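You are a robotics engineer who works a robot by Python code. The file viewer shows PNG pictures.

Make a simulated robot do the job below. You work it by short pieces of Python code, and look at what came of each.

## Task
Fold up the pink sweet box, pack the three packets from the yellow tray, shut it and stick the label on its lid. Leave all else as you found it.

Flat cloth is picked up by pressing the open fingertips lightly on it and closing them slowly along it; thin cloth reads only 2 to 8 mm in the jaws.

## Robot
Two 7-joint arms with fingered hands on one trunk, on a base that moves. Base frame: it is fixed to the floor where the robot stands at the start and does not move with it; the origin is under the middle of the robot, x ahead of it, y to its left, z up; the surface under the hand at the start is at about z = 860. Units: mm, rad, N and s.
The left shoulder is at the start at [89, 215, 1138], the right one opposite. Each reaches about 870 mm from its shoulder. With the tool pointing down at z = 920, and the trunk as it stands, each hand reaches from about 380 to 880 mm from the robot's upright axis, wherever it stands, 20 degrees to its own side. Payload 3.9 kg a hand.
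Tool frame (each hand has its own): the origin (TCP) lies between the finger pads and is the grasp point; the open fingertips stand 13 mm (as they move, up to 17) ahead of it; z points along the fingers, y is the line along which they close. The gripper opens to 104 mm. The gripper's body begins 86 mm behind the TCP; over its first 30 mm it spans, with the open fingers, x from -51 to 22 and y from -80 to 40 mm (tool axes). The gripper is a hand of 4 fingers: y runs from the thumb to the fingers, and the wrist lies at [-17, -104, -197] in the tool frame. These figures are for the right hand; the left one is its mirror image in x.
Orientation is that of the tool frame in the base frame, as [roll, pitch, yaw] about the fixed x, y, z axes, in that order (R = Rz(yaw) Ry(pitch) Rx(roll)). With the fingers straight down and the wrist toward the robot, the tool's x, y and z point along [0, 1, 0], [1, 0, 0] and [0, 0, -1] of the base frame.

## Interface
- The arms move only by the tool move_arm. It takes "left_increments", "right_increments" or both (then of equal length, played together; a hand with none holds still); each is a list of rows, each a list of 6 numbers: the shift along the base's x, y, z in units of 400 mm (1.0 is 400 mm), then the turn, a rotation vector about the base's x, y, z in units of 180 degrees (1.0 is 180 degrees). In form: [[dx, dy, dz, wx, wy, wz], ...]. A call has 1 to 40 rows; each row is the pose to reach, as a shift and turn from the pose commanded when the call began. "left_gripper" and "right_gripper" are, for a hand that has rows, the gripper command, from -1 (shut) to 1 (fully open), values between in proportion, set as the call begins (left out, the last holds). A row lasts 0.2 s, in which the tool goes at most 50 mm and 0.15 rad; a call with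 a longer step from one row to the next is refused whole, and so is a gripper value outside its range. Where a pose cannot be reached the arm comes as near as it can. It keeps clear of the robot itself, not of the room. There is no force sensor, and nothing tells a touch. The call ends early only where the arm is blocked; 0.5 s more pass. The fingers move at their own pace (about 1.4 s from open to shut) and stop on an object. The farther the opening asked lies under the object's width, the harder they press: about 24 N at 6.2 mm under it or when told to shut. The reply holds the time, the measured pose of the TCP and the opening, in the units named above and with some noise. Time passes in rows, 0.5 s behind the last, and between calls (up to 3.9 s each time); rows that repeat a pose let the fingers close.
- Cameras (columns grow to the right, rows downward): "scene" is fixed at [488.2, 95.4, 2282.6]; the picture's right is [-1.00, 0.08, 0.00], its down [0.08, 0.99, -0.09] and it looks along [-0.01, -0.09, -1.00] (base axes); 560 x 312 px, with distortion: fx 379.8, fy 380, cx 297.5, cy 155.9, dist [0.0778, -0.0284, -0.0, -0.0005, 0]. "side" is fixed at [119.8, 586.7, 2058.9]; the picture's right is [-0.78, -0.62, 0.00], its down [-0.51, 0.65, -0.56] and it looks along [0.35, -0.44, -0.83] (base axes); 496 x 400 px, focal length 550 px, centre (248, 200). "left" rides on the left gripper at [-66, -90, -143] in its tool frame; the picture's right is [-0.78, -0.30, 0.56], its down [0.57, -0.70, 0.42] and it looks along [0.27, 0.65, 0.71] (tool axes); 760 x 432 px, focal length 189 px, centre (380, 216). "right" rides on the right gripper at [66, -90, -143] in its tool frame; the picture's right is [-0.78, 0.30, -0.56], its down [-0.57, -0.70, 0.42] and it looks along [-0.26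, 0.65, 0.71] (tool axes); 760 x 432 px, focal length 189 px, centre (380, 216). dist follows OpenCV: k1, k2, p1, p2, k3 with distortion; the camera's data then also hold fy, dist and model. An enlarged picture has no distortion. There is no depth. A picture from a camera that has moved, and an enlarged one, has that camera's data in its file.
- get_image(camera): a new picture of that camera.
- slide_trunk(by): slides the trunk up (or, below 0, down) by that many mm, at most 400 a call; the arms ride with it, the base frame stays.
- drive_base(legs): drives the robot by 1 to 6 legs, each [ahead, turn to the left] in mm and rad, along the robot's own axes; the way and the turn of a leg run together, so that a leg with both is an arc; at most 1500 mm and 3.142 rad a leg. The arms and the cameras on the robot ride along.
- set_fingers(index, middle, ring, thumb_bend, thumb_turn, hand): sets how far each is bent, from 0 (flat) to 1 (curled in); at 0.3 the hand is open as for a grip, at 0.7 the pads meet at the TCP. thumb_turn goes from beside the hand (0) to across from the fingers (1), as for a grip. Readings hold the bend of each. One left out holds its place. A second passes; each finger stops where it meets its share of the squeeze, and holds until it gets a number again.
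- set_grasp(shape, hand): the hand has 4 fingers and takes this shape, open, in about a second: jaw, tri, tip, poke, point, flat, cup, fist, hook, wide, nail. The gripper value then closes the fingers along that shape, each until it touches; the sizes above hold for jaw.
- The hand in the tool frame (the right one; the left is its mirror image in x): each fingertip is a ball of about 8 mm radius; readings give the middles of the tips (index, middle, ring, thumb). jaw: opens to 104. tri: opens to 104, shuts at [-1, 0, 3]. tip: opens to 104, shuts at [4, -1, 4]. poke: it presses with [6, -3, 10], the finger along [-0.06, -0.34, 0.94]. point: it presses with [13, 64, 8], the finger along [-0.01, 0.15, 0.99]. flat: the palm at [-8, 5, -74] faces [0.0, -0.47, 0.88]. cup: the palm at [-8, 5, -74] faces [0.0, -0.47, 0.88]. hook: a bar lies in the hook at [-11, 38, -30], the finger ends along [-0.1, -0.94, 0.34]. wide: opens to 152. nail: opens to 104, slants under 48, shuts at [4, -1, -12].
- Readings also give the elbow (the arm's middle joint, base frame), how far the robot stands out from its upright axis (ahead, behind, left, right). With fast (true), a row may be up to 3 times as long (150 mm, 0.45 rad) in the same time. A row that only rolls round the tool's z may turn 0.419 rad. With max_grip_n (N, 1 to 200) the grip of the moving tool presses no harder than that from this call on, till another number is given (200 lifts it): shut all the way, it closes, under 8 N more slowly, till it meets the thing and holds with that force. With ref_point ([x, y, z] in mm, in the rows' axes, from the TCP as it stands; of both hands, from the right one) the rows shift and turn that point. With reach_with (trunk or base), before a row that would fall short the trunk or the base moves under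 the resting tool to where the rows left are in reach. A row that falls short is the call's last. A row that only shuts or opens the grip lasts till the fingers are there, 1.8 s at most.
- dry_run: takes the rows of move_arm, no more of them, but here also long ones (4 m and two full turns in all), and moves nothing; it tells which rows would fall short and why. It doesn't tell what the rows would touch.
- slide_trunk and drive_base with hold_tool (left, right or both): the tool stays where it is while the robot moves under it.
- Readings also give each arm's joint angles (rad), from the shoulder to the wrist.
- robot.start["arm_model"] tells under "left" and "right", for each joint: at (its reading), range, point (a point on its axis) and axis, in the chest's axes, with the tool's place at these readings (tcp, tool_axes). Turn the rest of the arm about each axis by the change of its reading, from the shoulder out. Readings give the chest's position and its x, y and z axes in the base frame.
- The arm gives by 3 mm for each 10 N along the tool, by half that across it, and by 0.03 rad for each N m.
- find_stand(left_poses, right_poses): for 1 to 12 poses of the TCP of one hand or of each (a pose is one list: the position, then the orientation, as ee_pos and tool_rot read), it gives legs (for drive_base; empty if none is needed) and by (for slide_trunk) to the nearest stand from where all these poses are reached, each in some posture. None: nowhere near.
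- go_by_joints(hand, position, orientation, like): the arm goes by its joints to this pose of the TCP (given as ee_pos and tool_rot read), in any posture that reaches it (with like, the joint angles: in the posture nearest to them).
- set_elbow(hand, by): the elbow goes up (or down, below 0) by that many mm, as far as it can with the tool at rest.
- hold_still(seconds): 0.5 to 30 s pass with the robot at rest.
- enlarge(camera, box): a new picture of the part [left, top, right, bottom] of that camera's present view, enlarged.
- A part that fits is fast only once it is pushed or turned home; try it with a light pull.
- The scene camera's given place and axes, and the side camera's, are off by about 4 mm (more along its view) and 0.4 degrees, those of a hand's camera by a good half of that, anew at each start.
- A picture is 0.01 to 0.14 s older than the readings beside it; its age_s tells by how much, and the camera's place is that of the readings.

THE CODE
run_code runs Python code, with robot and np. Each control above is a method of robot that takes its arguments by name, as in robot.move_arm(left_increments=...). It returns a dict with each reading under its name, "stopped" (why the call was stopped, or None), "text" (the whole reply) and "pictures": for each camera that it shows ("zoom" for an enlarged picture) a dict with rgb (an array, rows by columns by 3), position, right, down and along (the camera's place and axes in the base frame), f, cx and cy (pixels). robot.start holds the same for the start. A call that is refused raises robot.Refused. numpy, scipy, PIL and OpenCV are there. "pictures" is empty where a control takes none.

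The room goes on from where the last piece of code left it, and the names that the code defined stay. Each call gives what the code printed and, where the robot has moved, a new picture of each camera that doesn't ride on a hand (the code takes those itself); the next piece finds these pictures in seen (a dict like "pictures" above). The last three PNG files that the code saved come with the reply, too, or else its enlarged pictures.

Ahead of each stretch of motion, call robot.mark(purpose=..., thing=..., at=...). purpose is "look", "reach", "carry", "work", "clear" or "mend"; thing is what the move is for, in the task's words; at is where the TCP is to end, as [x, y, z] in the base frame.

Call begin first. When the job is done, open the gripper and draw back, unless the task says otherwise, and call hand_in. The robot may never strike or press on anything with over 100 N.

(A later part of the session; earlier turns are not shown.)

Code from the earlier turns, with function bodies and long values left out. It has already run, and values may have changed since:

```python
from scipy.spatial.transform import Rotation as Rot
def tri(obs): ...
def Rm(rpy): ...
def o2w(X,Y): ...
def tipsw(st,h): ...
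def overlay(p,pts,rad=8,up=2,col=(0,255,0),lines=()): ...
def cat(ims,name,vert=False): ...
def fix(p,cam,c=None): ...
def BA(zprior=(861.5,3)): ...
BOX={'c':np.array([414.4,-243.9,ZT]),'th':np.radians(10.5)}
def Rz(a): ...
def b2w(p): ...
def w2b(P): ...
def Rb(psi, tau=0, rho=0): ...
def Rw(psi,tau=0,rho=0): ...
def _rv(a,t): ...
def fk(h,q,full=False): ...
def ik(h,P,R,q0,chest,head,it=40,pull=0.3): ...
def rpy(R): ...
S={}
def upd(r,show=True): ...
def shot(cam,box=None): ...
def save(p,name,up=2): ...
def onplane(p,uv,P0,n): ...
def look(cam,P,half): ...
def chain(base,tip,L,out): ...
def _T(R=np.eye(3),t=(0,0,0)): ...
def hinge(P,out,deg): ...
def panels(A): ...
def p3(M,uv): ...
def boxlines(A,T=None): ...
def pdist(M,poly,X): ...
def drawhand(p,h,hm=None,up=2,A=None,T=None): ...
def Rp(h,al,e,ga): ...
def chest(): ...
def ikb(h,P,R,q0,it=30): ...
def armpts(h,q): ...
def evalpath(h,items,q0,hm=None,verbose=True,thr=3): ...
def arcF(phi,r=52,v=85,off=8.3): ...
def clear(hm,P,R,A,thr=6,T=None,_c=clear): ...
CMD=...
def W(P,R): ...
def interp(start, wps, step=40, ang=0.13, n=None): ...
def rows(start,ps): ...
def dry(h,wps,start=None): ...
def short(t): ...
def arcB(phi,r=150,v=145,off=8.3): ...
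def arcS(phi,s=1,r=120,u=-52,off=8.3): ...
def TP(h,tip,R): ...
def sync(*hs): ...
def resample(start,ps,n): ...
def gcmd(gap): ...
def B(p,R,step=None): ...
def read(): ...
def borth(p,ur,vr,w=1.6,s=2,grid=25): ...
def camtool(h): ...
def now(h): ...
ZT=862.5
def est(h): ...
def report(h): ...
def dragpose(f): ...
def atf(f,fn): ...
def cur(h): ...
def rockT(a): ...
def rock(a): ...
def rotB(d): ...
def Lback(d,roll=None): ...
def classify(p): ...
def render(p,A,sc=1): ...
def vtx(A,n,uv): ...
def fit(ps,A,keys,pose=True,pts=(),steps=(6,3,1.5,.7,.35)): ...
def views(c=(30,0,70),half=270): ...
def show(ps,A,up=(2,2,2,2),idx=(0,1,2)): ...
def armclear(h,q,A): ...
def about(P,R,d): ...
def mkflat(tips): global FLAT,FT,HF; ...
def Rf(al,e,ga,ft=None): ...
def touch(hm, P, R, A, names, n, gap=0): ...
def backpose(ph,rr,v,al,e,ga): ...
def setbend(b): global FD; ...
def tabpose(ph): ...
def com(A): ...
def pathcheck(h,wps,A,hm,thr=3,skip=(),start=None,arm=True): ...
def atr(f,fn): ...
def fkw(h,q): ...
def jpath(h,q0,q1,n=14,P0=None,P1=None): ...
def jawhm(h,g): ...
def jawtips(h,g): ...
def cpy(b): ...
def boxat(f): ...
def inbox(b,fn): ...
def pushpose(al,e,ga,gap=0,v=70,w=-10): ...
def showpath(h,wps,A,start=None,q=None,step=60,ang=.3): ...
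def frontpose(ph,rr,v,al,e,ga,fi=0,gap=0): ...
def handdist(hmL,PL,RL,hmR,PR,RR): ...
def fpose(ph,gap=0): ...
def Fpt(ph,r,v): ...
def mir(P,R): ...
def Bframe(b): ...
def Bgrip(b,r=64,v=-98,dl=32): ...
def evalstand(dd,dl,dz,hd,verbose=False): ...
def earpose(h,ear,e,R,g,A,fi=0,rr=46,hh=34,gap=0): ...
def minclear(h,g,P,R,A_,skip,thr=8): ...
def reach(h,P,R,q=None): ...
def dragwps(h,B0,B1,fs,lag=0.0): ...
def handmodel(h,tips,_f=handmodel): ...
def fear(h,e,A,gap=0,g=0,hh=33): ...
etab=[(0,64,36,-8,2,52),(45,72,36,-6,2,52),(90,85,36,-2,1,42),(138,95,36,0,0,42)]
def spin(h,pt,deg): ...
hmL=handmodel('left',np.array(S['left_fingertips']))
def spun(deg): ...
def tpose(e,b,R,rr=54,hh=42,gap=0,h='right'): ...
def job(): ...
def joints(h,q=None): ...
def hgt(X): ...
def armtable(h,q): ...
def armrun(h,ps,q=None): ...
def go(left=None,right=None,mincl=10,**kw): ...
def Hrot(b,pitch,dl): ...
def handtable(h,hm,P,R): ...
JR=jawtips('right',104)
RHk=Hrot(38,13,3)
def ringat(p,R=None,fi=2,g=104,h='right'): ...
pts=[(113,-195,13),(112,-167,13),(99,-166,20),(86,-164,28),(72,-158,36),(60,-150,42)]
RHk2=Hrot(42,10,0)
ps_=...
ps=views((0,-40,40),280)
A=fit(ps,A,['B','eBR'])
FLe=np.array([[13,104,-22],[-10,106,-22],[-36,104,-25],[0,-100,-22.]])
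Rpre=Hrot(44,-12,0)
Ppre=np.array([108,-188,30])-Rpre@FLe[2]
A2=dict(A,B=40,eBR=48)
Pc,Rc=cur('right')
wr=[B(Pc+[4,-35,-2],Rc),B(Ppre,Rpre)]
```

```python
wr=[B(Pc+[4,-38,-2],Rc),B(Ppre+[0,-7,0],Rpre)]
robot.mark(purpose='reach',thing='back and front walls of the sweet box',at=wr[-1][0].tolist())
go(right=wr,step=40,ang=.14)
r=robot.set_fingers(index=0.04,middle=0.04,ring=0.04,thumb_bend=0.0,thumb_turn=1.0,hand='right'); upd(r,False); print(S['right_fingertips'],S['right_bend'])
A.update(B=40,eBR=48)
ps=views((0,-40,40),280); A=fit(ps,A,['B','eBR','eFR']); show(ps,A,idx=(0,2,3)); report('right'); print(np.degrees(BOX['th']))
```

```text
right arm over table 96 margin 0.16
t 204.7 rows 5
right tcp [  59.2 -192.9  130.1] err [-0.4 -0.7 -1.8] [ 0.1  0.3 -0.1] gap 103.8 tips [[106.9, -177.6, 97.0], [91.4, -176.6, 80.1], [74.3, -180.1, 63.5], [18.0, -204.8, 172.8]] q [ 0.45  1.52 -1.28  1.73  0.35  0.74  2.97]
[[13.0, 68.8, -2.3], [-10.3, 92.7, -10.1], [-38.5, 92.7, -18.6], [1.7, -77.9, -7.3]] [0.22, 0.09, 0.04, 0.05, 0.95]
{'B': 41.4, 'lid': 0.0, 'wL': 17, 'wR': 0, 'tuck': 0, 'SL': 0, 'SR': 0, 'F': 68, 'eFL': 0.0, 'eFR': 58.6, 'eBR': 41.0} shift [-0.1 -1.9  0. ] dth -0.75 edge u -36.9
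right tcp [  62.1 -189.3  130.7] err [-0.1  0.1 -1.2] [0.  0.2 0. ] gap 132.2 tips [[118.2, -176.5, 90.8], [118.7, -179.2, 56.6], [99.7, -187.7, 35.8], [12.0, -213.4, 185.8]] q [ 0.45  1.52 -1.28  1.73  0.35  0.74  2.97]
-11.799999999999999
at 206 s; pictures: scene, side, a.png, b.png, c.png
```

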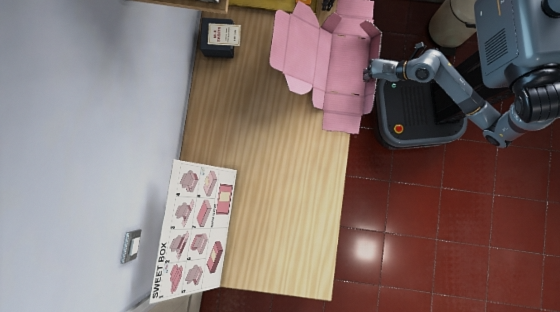

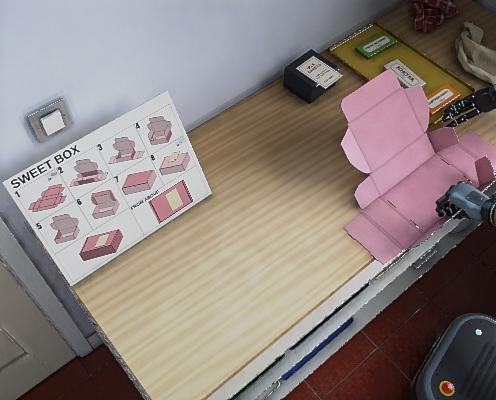

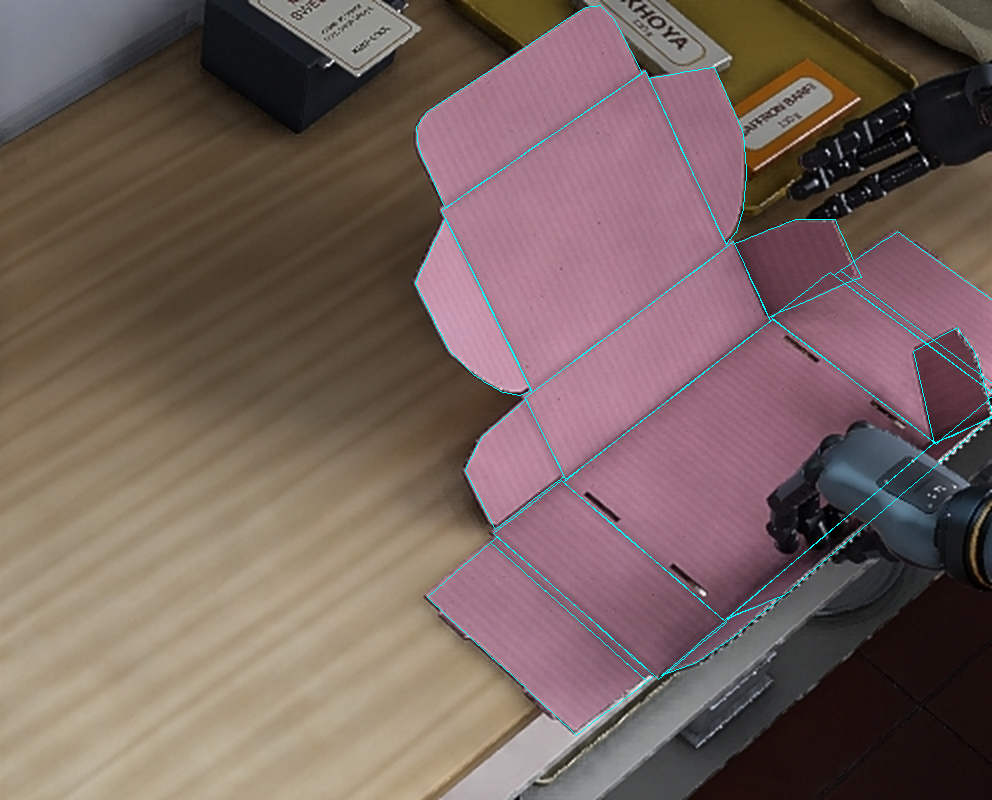

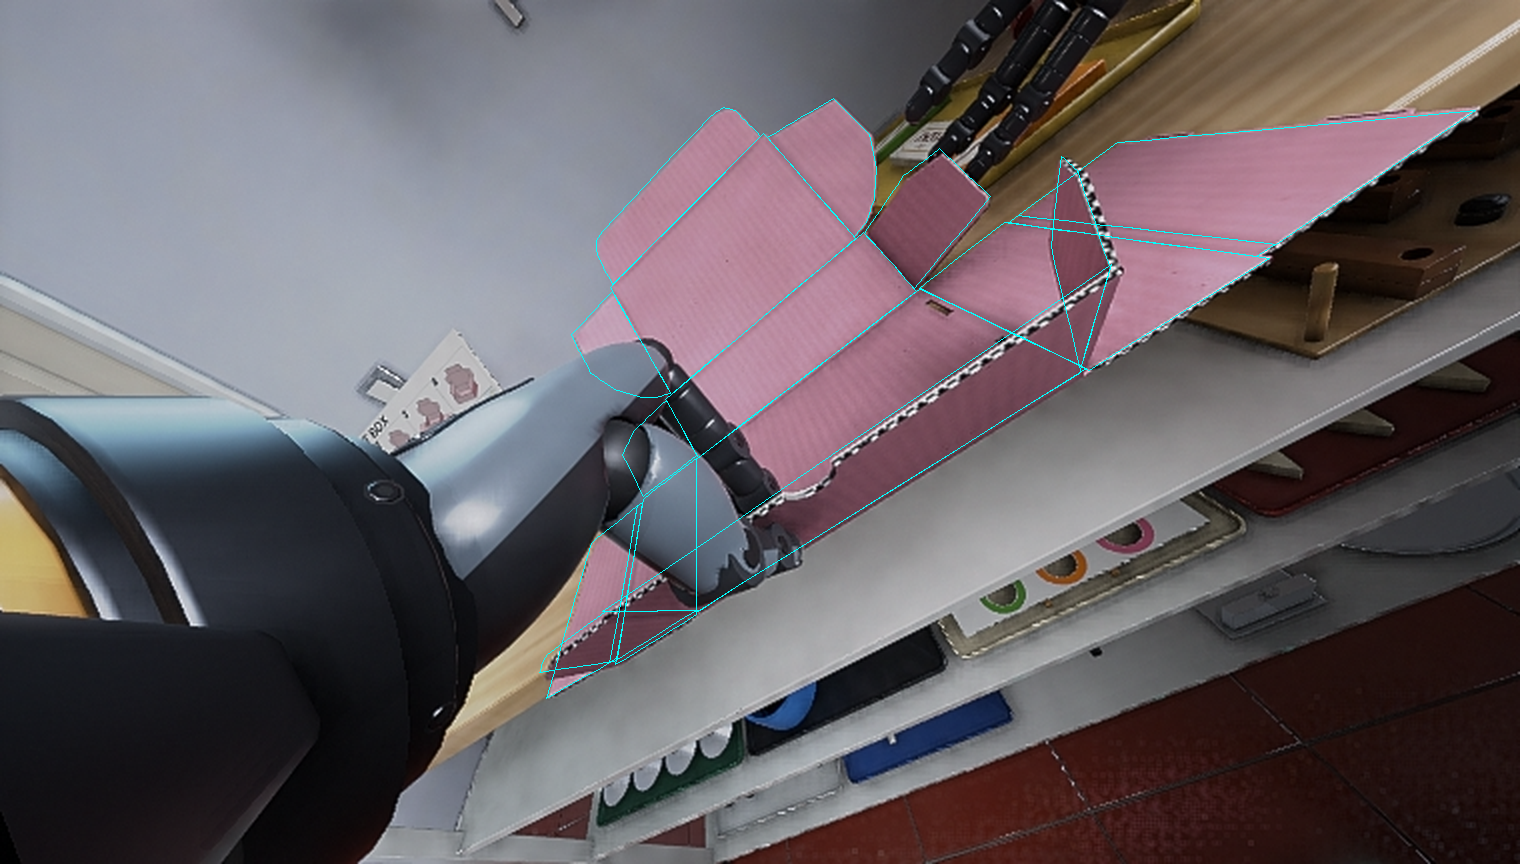

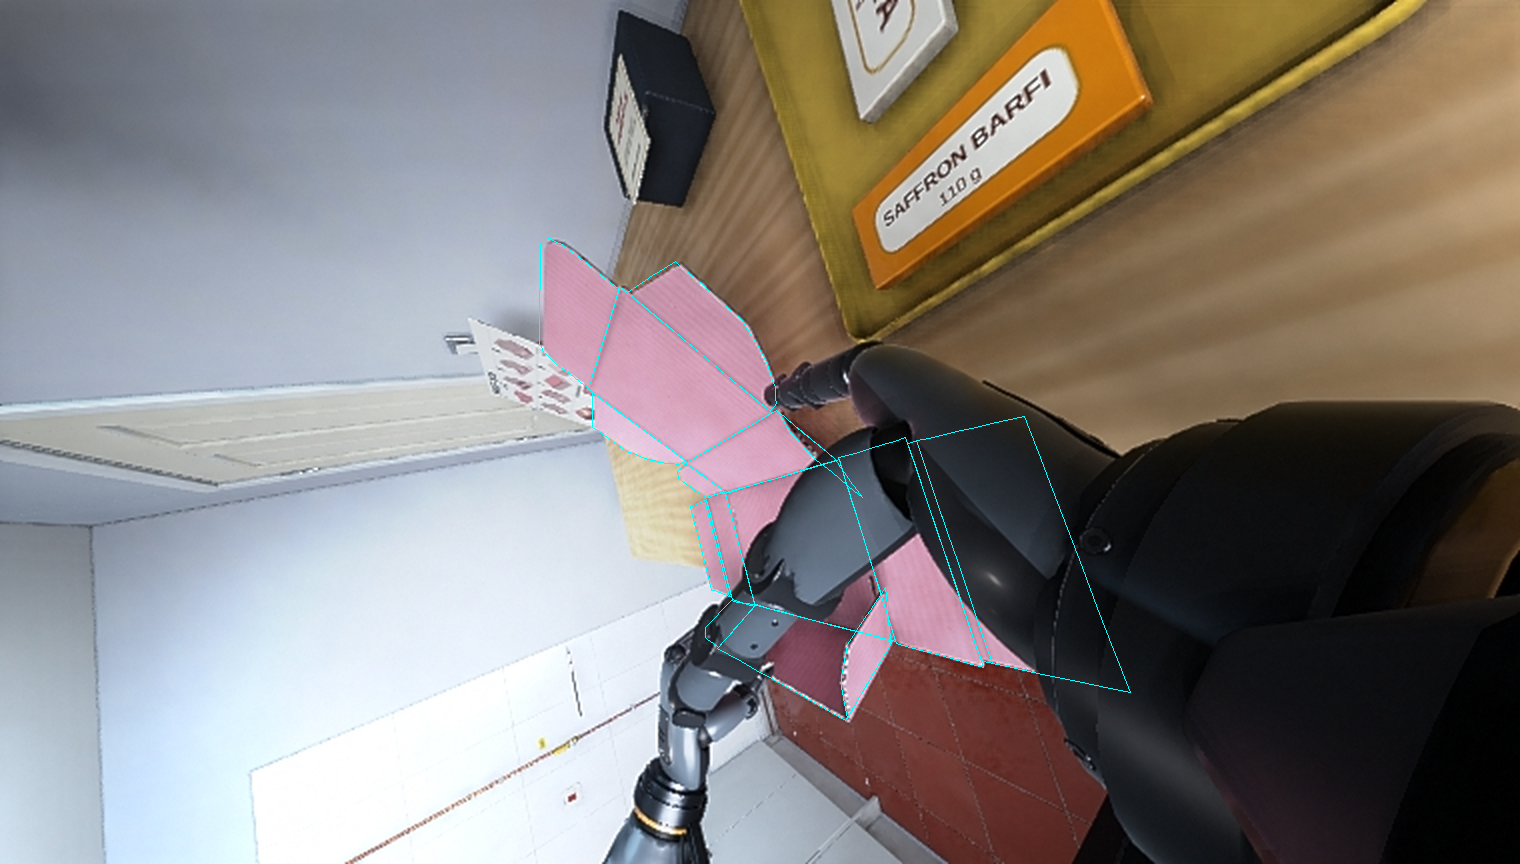

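```python
def eargrip(b,e,gam=40,rr=42,hh=38,h='right',lean=0):
    a,yB=Bframe(b); n=-yB; s=-1 if h=='right' else 1; V=np.array([0,s,0.]); e=np.radians(e); g=np.radians(gam)
    d=V*np.cos(e)+n*np.sin(e); m=V*np.sin(e)-n*np.cos(e); y=-m; z=-a*np.cos(g)-d*np.sin(g)
    R=np.stack([np.cross(y,z),y,z],1); R=_rv(R[:,0],np.radians(lean))@R
    return np.array([73.5,112*s,1])+a*hh+d*rr,R
A['eBR']=42
for gam in (30,40,50):
  for e0 in (44,55):
    for b,e in ((41,e0),(66,e0+4),(92,e0+8)):
        P,R=eargrip(b,e,gam); sc,q=reach('right',P,R); A_=dict(A,B=b,eBR=e,F=72)
        print(gam,b,e,P.round(),sc,q.round(2),armtable('right',q),{k:v for k,v in clear(jawhm('right',30 if b==41 else 4),P,R,A_,10).items() if 'eBR' not in k},handdist(hmL,*cur('left'),jawhm('right',4),P,R)[0])
```

```text
30 41 44 [  83. -142.   48.] 0.04 [ 0.99  0.55 -0.69  0.45  2.1  -1.97 -1.88] 60 {} 197
30 66 48 [  60. -140.   48.] 0.48 [ 0.48  0.87 -0.45  1.5   1.92 -1.52 -1.71] 117 {} 167
30 92 52 [  39. -138.   38.] 0.52 [ 0.09  0.89 -0.28  1.99  1.52 -1.2  -1.77] 108 {} 136
30 41 55 [  80. -136.   52.] 0.3 [ 0.83  0.76 -0.74  0.93  2.18 -1.71 -1.57] 82 {} 186
30 66 59 [  56. -134.   50.] 0.71 [ 0.67  1.16 -0.86  1.66  2.16 -1.12 -1.61] 143 {} 156
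30 92 63 [  35. -131.   38.] 0.42 [ 0.01  0.88 -0.29  2.09  1.35 -1.06 -1.54] 107 {} 124
40 41 44 [  83. -142.   48.] 0.22 [ 0.74  0.71 -0.53  0.89  2.12 -1.79 -1.8 ] 62 {} 196
40 66 48 [  60. -140.   48.] 0.55 [ 0.33  0.84 -0.3   1.61  1.86 -1.45 -1.8 ] 109 {} 167
40 92 52 [  39. -138.   38.] 0.49 [-0.04  0.83 -0.19  2.03  1.53 -1.11 -1.95] 82 {'index1-eFR': 3.7} 139
40 41 55 [  80. -136.   52.] 0.38 [ 0.61  0.77 -0.45  1.19  2.01 -1.62 -1.54] 89 {} 183
40 66 59 [  56. -134.   50.] 0.69 [ 0.23  0.84 -0.26  1.79  1.7  -1.32 -1.57] 124 {} 155
40 92 63 [  35. -131.   38.] 0.38 [-0.11  0.85 -0.24  2.14  1.34 -0.93 -1.71] 81 {'index1-eFR': 9.8} 126
50 41 44 [  83. -142.   48.] 0.33 [ 0.56  0.73 -0.35  1.11  2.07 -1.68 -1.82] 61 {} 195
50 66 48 [  60. -140.   48.] 0.62 [ 0.19  0.78 -0.17  1.69  1.82 -1.39 -1.91] 87 {} 167
50 92 52 [  39. -138.   38.] 0.48 [-0.13  0.76 -0.12  2.04  1.57 -1.05 -2.17] 54 {'index1-eFR': -6.2, 'palm-eFR': 4.3} 142
50 41 55 [  80. -136.   52.] 0.49 [ 0.44  0.77 -0.3   1.38  1.94 -1.52 -1.58] 91 {} 181
50 66 59 [  56. -134.   50.] 0.64 [ 0.1   0.79 -0.17  1.88  1.65 -1.23 -1.69] 102 {} 154
50 92 63 [  35. -131.   38.] 0.36 [-0.21  0.81 -0.21  2.15  1.39 -0.79 -1.93] 117 {'index1-eFR': -3.2, 'palm-eFR': -2.4} 128
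at 206 s; pictures: none, as the robot has not moved
```

```python
Pg,Rg=eargrip(41,48,38); Ppre=Pg-Rg[:,2]*48
q0=np.array(S['right_joint angles'])
for seed in (np.array([0.6,0.8,-0.45,1.2,2.0,-1.6,-1.6]),np.array([0.6,0.8,-0.6,1.2,-1.1,1.6,1.5])):
    q1,e,m,el=ikb('right',Ppre,Rg,seed,40); print(q1.round(2),round(e),round(m,2),armtable('right',q1))
    w_=jpath('right',q0,q1,12,CMD['right'][0],b2w(Ppre))
    print([w2b(P).round().tolist() for P,R in w_[1::2]],sum(np.linalg.norm(Rot.from_matrix(b[1]@a[1].T).as_rotvec()) for a,b in zip(w_,w_[1:])))
Pc,Rc=cur('right'); rv=Rot.from_matrix(Rg@Rc.T).as_rotvec(); print(np.degrees(np.linalg.norm(rv)),rv/np.linalg.norm(rv))
Rmid=Rot.from_rotvec(rv*0.5).as_matrix()@Rc
wr=[B((Pc+Ppre)/2+[0,-30,35],Rmid),B(Ppre,Rg)]
ps_=interp(CMD['right'],wr,40,.15); print(len(ps_))
print([(handtable('right',jawhm('right',g),P,R),clear(jawhm('right',g),w2b(P),Rz(-BOX['th'])@R,A,12)) for (P,R),g in zip(ps_,np.maximum(45,140-8*np.arange(len(ps_))))][::2])
print(armrun('right',ps_)); print(dry('right',wr))
```

```text
[ 0.79  0.81 -0.59  0.96  2.2  -1.78 -1.68] 0 0.23 113
[[186.0, -226.0, 106.0], [253.0, -279.0, 65.0], [248.0, -305.0, 20.0], [196.0, -281.0, 3.0], [139.0, -224.0, 29.0], [96.0, -160.0, 91.0]] 3.748056270173114
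[ 0.89  0.84 -1.17  0.65 -0.58  1.75  1.03] 0 0.25 90
[[64.0, -175.0, 140.0], [65.0, -167.0, 136.0], [69.0, -163.0, 124.0], [77.0, -162.0, 110.0], [87.0, -162.0, 98.0], [96.0, -160.0, 91.0]] 2.4189037060910645
151.6953860806023 [ 0.1  -0.87  0.47]
18
[(50, {}), (69, {}), (84, {}), (78, {}), (86, {}), (90, {}), (95, {}), (81, {}), (70, {})]
([(85, np.float64(0.22), 0), (79, np.float64(0.35), 0), (74, np.float64(0.46), 0), (69, np.float64(0.56), 0), (67, np.float64(0.65), 0), (66, np.float64(0.7), 0), (67, np.float64(0.62), 0), (70, np.float64(0.54), 0), (61, np.float64(0.46), 0), (46, np.float64(0.4), 0), (48, np.float64(0.34), 0), (51, np.float64(0.3), 0), (56, np.float64(0.26), 0), (63, np.float64(0.24), 0), (70, np.float64(0.24), 0), (78, np.float64(0.25), 0), (86, np.float64(0.28), 0), (94, np.float64(0.33), 0)], array([ 1.04,  0.91, -1.61,  0.72, -0.24,  1.68,  0.93]))
every row is in reach
right fingertips at the last pose, as now bent (base frame): [[279.0, -490.0, 989.0], [297.0, -466.0, 1007.0], [324.0, -461.0, 1014.0], [331.0, -609.0, 919.0]]
at 206 s; pictures: scene, side
```

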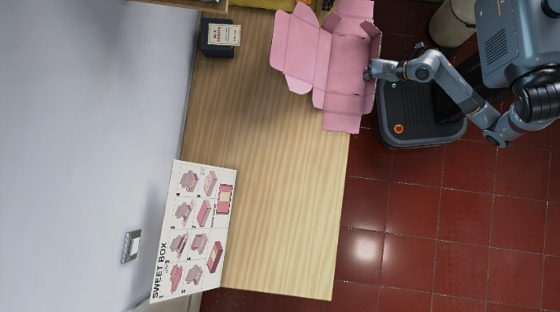

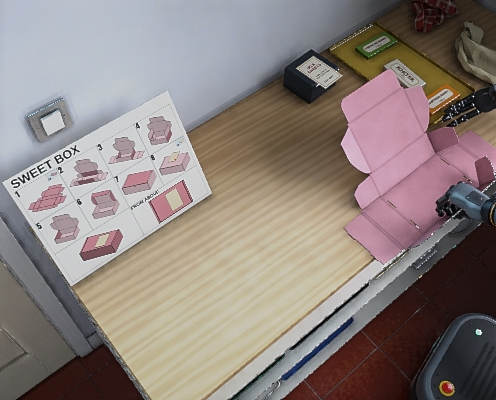

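```python
def wristw(h,ps): 
    m=np.array([1 if h=='right' else -1,1,1]); X=np.array([P+R@(np.array([-17,-104,-197])*m) for P,R in ps]); return (X[:,2]-ZT-hgt(X)).round()
print(wristw('right',ps_))
robot.mark(purpose='reach',thing='right back ear of the sweet box',at=b2w(Pg).tolist())
go(right=wr,rg=36,step=40,ang=.15)
print(S['right_fingertips'],S['right_bend'])
ps=views((0,-40,40),280); A=fit(ps,A,['B','eBR']); show(ps,A,idx=(0,2,3)); report('right'); print(np.degrees(BOX['th']))
```

```text
[156. 150. 146. 144. 143. 144. 148. 123. 130. 131. 134. 138. 143. 149. 156. 163. 171. 178.]
right arm over table 46 margin 0.24
t 210.2 rows 18
right tcp [  95.4 -160.4   89. ] err [-0.5 -0.5 -1.9] [-0.2 -0.2 -0.2] gap 36.8 tips [[75.7, -145.4, 97.9], [92.2, -134.0, 98.4], [111.2, -123.8, 100.6], [106.2, -179.5, 73.5]] q [ 0.94  0.87 -1.32  0.66 -0.47  1.73  1.  ]
[[9.2, 24.3, 4.2], [-10.8, 25.8, 3.6], [-32.2, 26.2, 0.4], [0.3, -26.8, 2.5]] [0.57, 0.56, 0.56, 0.56, 1.0]
{'B': 41.1, 'lid': 0.0, 'wL': 17, 'wR': 0, 'tuck': 0, 'SL': 0, 'SR': 0, 'F': 68, 'eFL': 0.0, 'eFR': 58.6, 'eBR': 36.0} shift [-0.2  0.7  0. ] dth -1.3 edge u -36.7
right tcp [  99.2 -158.9   89. ] err [-0.4 -0.5 -1.9] [-0.2 -0.2 -0.2] gap 36.8 tips [[79.2, -144.3, 97.9], [95.4, -132.6, 98.4], [114.1, -121.9, 100.6], [110.4, -177.8, 73.5]] q [ 0.94  0.87 -1.32  0.66 -0.47  1.73  1.  ]
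-13.099999999999996
at 210 s; pictures: scene, side, a.png, b.png, c.png
```

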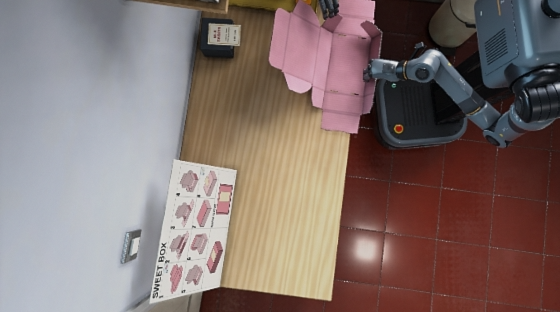

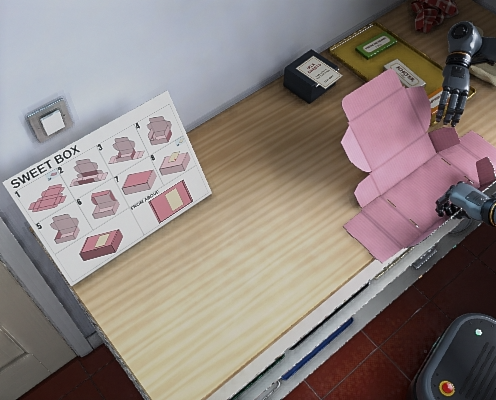

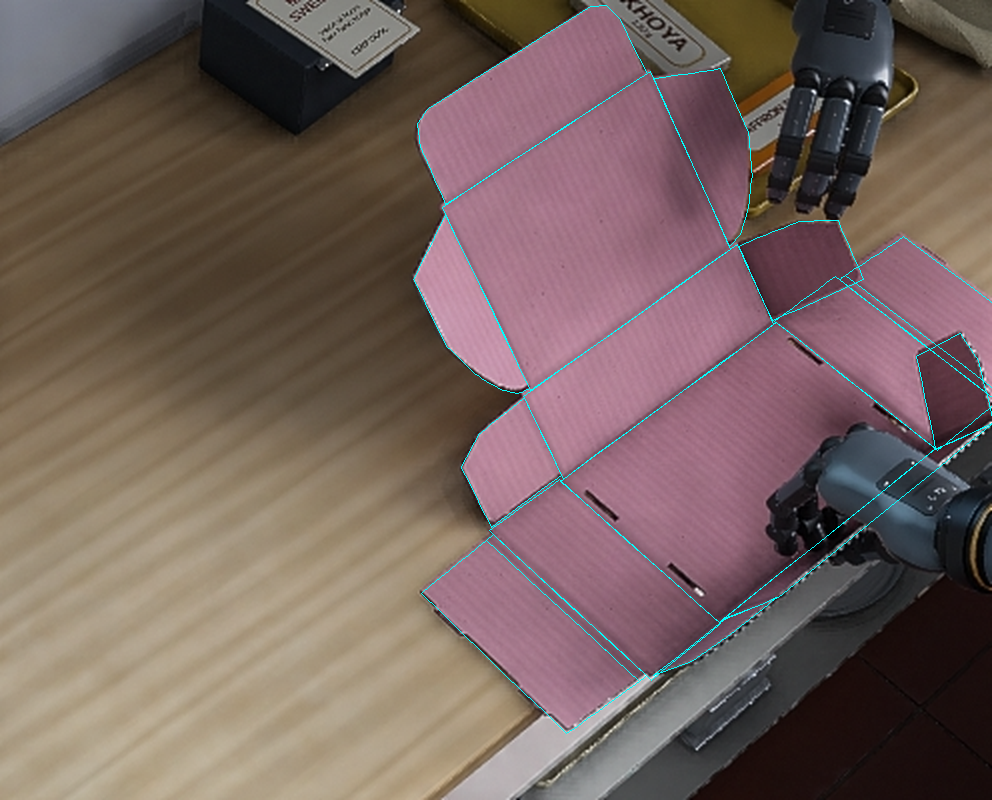

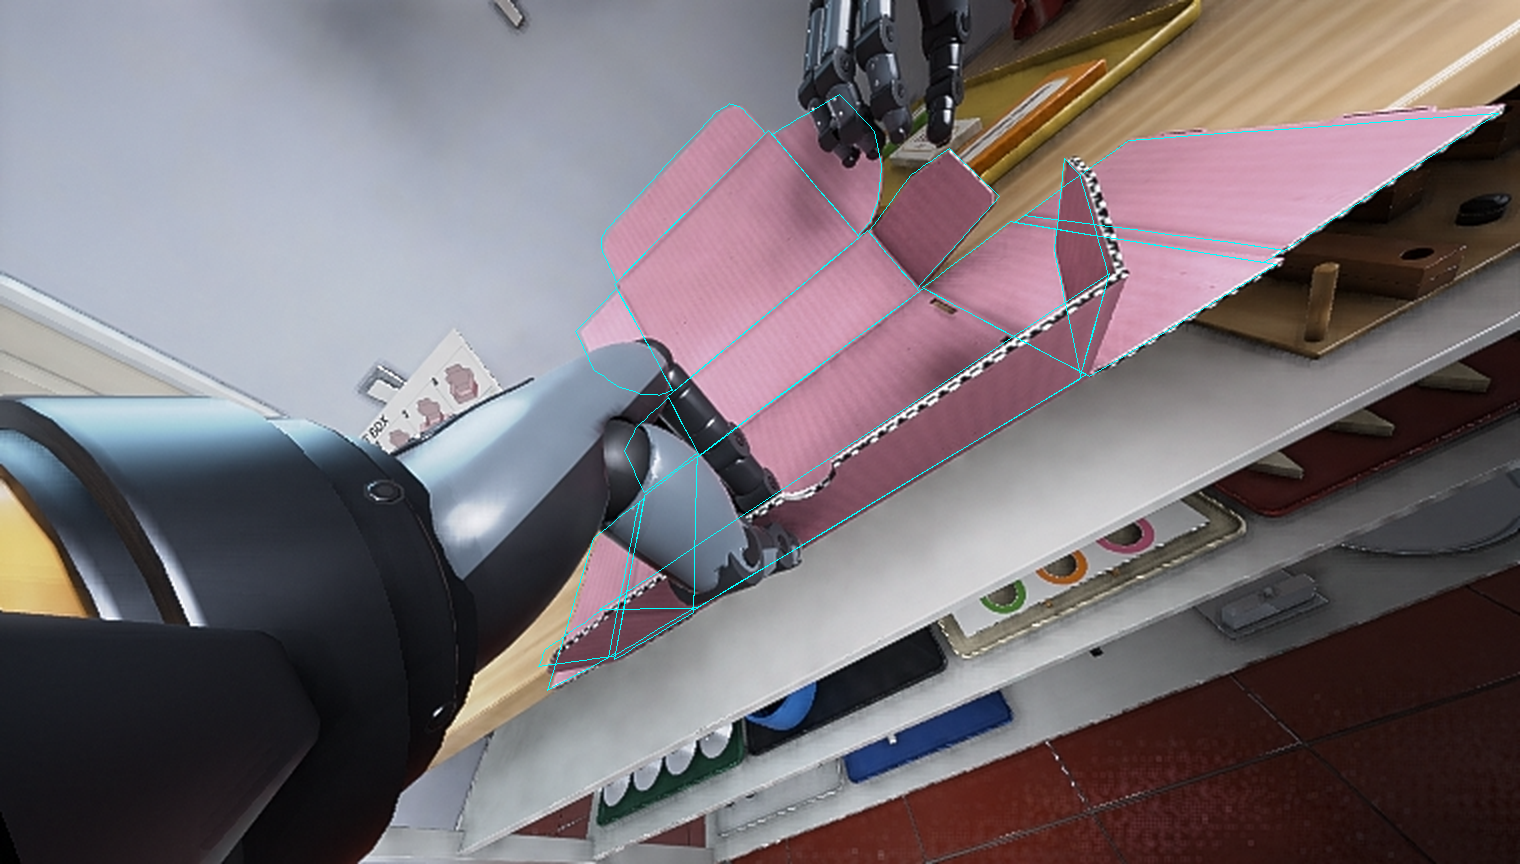

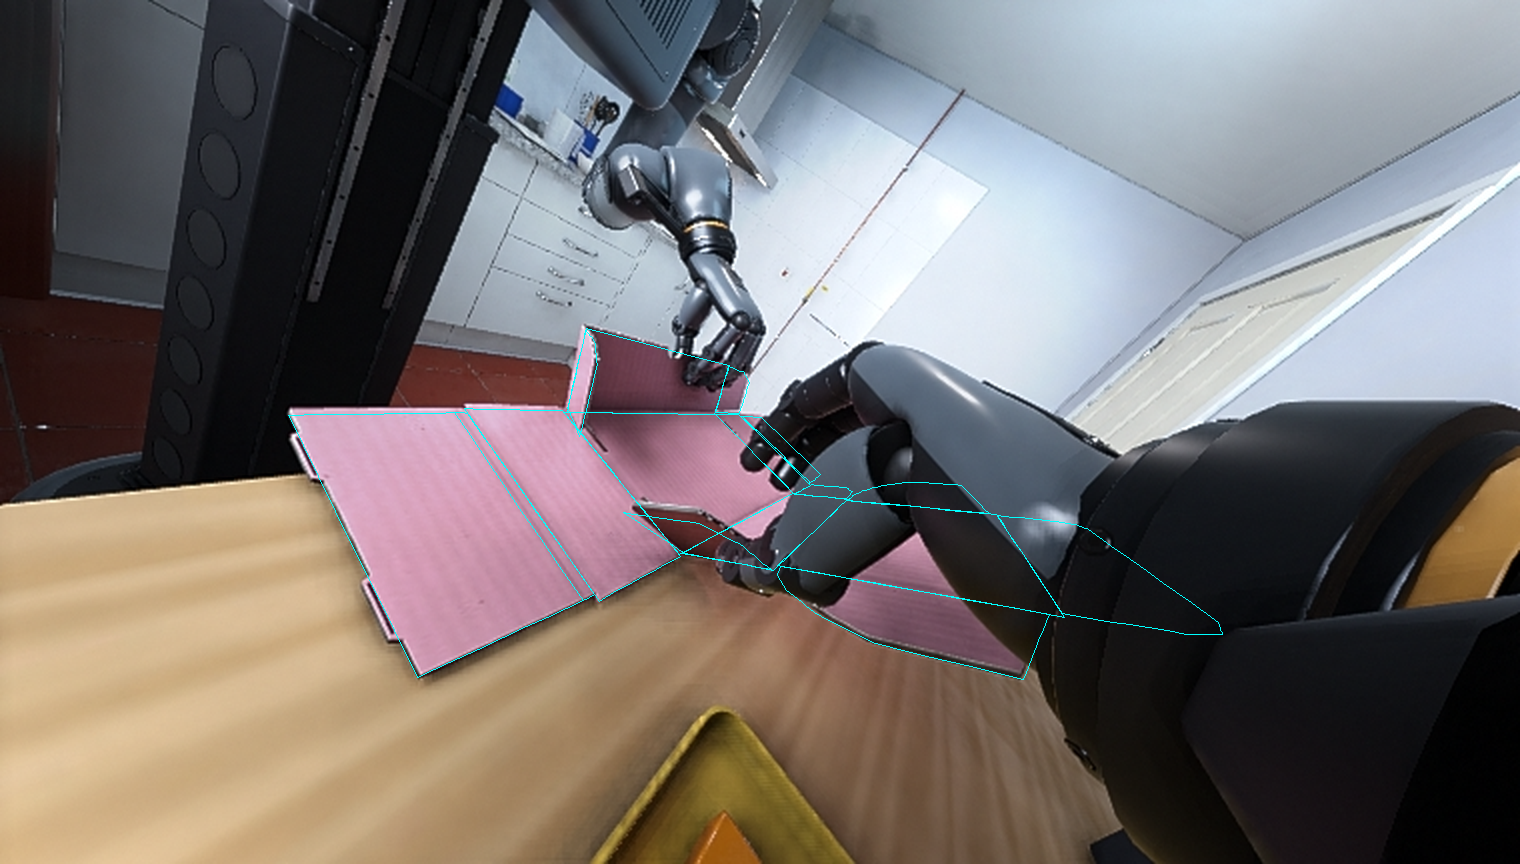

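```python
A['eBR']=41
Pg,Rg=eargrip(41,47,38); Pg=Pg+[0,0,1.5]
print(clear(handmodel('right',np.array(S['right_fingertips'])),Pg,Rg,A,12))
go(right=[B(Pg,Rg,20)],check=False)
r=robot.move_arm(right_increments=[[0]*6],right_gripper=-1); upd(r,False)
print(S['t'],S['right_fingertips'],S['right_bend'],S['right_finger_gap'])
A['eBR']=47
ps=views((0,-40,40),280); A=fit(ps,A,['B','eBR']); show(ps,A,idx=(0,2,3)); report('right'); print(np.degrees(BOX['th']))
```

```text
{}
right arm over table 51 margin 0.31
t 211.3 rows 3
right tcp [  81.2 -139.8   50.5] err [-0.8  0.8 -0.2] [-0.5  0.1 -0. ] gap 36.8 tips [[61.4, -125.2, 59.5], [77.7, -113.6, 60.1], [96.5, -103.1, 62.2], [92.2, -158.7, 34.7]] q [ 0.87  0.83 -1.32  0.7  -0.47  1.64  0.97]
213.4 [[7.2, 4.8, 4.3], [-11.4, 6.3, 3.2], [-30.1, 4.7, 0.1], [-0.4, -9.4, 3.1]] [0.7, 0.71, 0.71, 0.69, 1.0] 0.0
{'B': 40.4, 'lid': 0.0, 'wL': 17, 'wR': 0, 'tuck': 0, 'SL': 0, 'SR': 0, 'F': 68, 'eFL': 0.0, 'eFR': 58.6, 'eBR': 47.0} shift [-0.  -0.2  0. ] dth -0.37 edge u -36.7
right tcp [  82.4 -139.2   50.4] err [-0.5  0.7 -0.2] [-0.5  0.1 -0. ] gap 0.0 tips [[72.9, -137.8, 49.4], [88.2, -127.1, 50.4], [105.5, -119.4, 51.6], [86.1, -144.6, 42.9]] q [ 0.87  0.83 -1.32  0.7  -0.47  1.64  0.97]
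-13.474999999999994
at 213 s; pictures: scene, side, a.png, b.png, c.png
```

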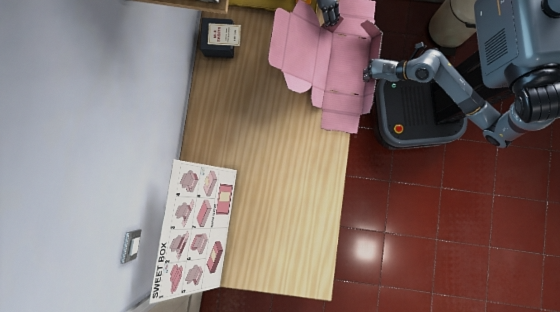

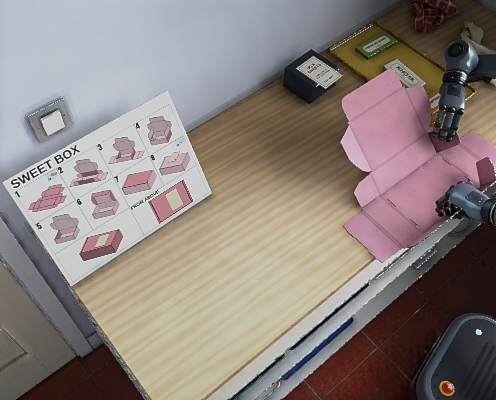

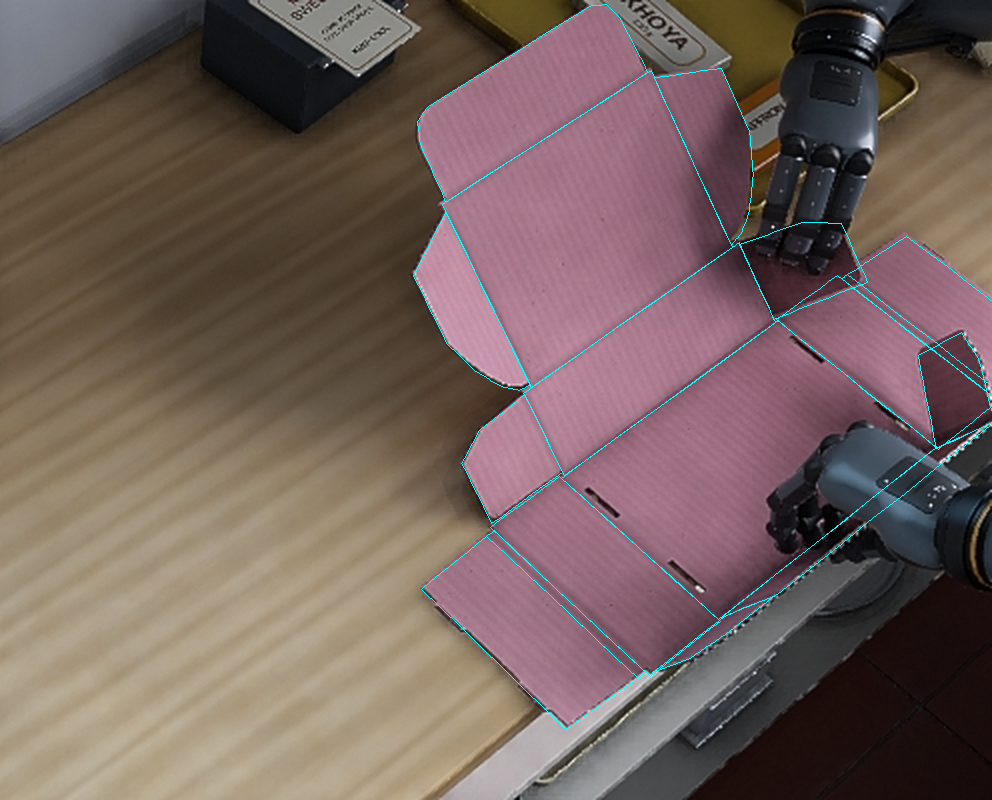

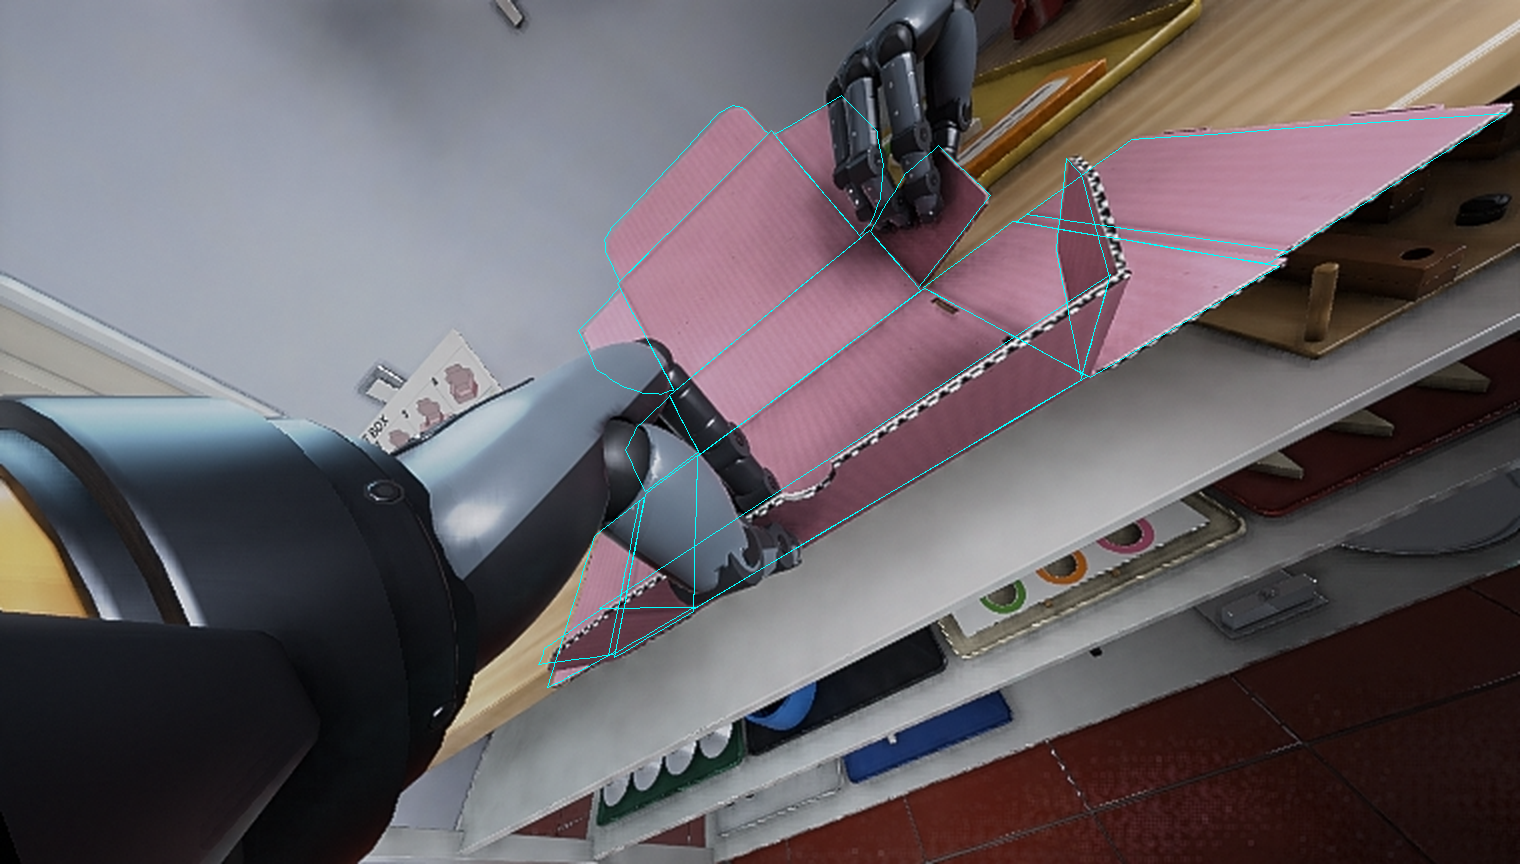

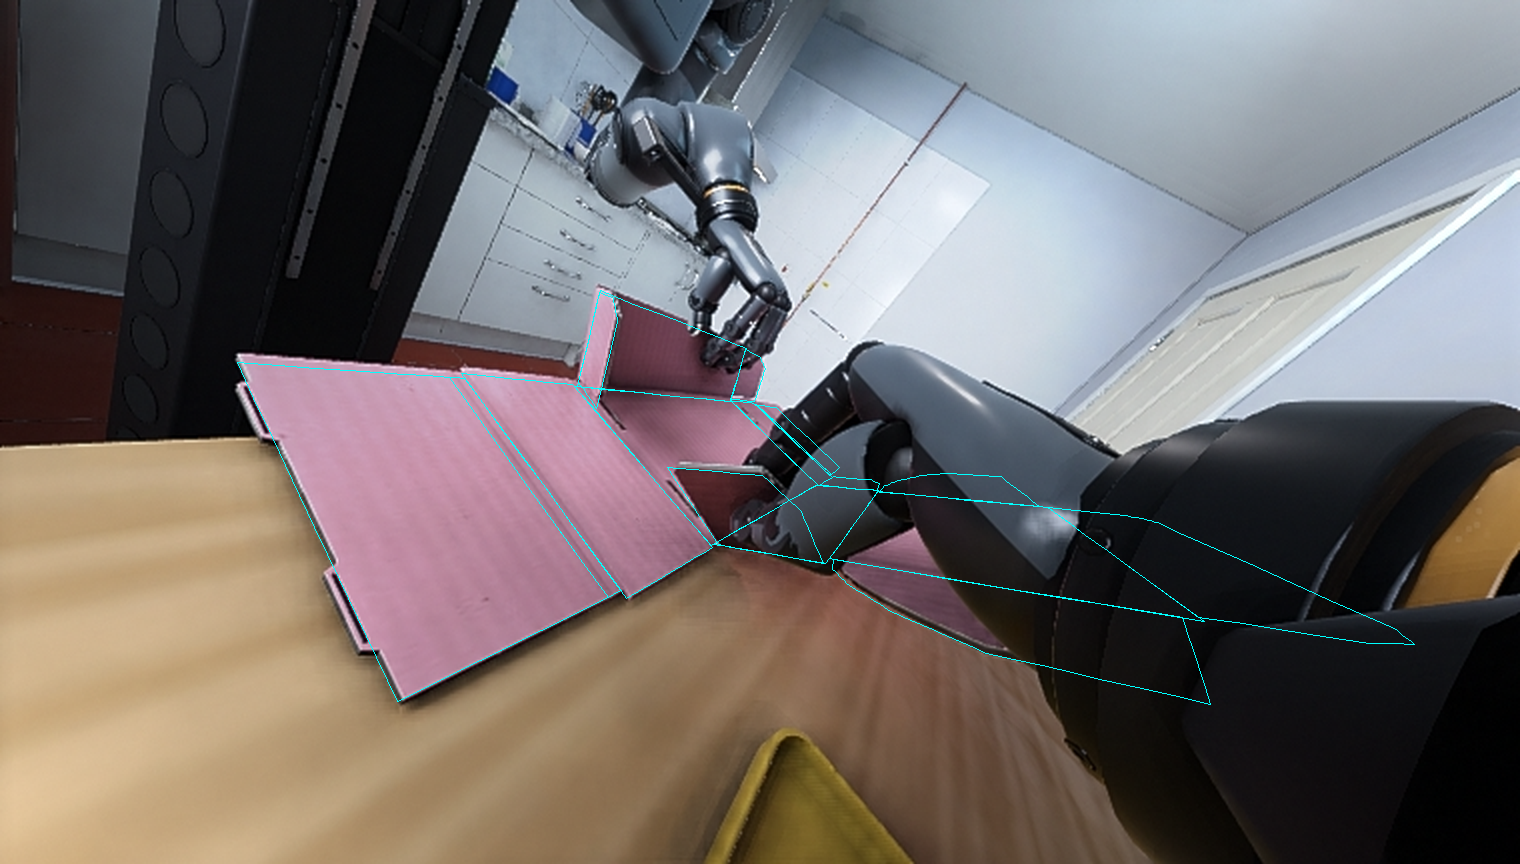

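```python
import inspect
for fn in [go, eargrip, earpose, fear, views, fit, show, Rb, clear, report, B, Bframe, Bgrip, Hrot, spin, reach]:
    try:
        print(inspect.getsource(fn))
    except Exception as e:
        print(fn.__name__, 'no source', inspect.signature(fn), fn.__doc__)
print(BOX, A)
report()
```

```text
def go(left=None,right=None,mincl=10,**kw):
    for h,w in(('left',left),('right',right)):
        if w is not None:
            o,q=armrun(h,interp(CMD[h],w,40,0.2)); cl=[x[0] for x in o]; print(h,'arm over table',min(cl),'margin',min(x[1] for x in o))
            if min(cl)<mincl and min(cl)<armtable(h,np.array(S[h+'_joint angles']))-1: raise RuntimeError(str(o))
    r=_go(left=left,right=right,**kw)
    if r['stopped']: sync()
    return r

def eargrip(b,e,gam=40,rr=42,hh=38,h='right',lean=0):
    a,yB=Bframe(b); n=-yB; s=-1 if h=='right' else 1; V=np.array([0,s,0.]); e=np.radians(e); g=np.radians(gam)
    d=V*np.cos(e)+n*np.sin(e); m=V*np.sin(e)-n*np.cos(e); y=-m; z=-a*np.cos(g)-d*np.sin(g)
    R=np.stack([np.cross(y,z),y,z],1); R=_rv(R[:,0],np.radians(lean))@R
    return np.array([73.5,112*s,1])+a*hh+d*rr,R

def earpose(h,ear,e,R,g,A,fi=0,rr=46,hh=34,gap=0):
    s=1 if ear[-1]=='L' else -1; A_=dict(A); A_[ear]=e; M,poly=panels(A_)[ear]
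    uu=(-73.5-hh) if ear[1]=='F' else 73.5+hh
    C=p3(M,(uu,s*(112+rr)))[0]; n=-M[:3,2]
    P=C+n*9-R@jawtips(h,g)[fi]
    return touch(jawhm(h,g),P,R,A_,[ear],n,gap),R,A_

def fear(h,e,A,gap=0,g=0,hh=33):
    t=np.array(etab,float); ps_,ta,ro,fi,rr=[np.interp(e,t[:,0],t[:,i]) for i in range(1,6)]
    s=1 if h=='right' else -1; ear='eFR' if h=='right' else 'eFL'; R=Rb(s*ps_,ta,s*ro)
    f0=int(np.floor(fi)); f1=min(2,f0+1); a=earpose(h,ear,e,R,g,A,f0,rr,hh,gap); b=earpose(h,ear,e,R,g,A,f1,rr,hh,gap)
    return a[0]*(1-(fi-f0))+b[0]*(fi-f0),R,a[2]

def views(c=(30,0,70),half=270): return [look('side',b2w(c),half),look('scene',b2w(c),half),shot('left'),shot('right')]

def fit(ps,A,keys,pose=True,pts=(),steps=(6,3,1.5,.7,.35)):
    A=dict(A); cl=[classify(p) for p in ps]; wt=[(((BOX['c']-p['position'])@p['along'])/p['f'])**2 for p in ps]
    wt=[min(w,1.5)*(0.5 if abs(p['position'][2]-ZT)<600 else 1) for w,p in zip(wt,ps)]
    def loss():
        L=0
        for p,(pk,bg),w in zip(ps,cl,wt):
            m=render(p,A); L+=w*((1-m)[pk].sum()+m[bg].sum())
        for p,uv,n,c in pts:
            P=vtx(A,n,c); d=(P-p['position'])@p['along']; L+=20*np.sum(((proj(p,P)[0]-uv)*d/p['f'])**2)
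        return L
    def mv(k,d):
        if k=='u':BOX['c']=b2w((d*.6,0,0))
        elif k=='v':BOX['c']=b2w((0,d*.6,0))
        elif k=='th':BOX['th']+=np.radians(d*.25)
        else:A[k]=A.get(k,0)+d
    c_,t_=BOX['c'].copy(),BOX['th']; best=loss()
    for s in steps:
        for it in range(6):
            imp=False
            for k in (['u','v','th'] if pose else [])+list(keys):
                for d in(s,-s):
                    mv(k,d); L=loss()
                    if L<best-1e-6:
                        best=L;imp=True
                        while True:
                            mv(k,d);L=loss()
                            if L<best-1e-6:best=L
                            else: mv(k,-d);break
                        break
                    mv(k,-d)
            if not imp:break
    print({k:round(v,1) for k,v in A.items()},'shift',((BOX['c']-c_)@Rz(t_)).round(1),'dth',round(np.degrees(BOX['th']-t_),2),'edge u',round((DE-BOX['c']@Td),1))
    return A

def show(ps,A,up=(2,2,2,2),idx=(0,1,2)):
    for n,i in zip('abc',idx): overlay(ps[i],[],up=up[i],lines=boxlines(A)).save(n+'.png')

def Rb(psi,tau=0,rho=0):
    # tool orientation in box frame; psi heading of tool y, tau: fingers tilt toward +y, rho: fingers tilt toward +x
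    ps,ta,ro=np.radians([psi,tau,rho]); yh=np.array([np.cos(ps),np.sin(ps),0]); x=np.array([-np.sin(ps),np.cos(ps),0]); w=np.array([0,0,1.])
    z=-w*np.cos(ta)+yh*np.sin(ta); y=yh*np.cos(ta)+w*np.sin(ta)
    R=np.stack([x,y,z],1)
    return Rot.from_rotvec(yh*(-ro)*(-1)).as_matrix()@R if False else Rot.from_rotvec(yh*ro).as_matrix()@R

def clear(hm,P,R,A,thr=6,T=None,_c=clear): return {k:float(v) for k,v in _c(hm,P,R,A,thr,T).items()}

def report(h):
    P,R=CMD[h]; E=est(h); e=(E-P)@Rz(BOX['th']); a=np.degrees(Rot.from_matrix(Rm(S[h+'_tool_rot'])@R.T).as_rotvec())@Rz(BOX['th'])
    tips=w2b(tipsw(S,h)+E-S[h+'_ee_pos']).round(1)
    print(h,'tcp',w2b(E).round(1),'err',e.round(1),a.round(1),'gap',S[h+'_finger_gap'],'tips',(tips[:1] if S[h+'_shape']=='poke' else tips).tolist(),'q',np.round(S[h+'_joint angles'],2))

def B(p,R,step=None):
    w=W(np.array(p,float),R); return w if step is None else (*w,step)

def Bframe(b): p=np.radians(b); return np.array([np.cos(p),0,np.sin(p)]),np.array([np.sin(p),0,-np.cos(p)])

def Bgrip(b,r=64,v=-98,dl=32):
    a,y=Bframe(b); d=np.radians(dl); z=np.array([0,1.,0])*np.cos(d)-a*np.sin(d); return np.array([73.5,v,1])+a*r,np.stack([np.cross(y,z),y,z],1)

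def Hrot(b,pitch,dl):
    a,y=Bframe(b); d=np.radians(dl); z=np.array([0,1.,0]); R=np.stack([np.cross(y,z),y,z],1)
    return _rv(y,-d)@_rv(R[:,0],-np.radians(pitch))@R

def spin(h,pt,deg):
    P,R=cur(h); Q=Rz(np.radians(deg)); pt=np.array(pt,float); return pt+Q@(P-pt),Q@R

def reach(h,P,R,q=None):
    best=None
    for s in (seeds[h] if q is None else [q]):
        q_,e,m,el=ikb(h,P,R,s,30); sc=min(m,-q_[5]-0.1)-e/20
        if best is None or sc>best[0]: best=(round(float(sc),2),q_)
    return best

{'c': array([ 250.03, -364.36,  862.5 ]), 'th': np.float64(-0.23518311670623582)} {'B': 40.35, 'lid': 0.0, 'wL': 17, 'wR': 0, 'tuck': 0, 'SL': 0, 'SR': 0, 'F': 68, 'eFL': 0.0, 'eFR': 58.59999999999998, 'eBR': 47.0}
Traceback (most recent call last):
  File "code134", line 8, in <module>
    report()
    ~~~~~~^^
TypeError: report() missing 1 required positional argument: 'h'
at 213 s; pictures: none, as the robot has not moved
```

```python
print(etab)
report('left'); report('right')
ps=views((30,0,50),300)
show(ps,A,up=(1,1,2,2),idx=(0,1,2))
```

```text
[(0, 64, 36, -8, 2, 52), (45, 72, 36, -6, 2, 52), (90, 85, 36, -2, 1, 42), (138, 95, 36, 0, 0, 42)]
left tcp [-74.5  32.1  41.6] err [-1.3  1.  -0.4] [ 0.1 -0.2  0.1] gap 0.4 tips [[-83.6, 26.5, 38.9], [-82.6, 42.8, 40.0], [-73.2, 61.1, 41.0], [-96.2, 30.8, 32.4]] q [-0.23  0.21 -0.92  2.09 -0.62 -1.04  0.73]
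right tcp [  82.4 -139.2   50.4] err [-0.5  0.7 -0.2] [-0.5  0.1 -0. ] gap 0.0 tips [[72.9, -137.8, 49.4], [88.2, -127.1, 50.4], [105.5, -119.4, 51.6], [86.1, -144.6, 42.9]] q [ 0.87  0.83 -1.32  0.7  -0.47  1.64  0.97]
at 213 s; pictures: a.png, b.png, c.png
```

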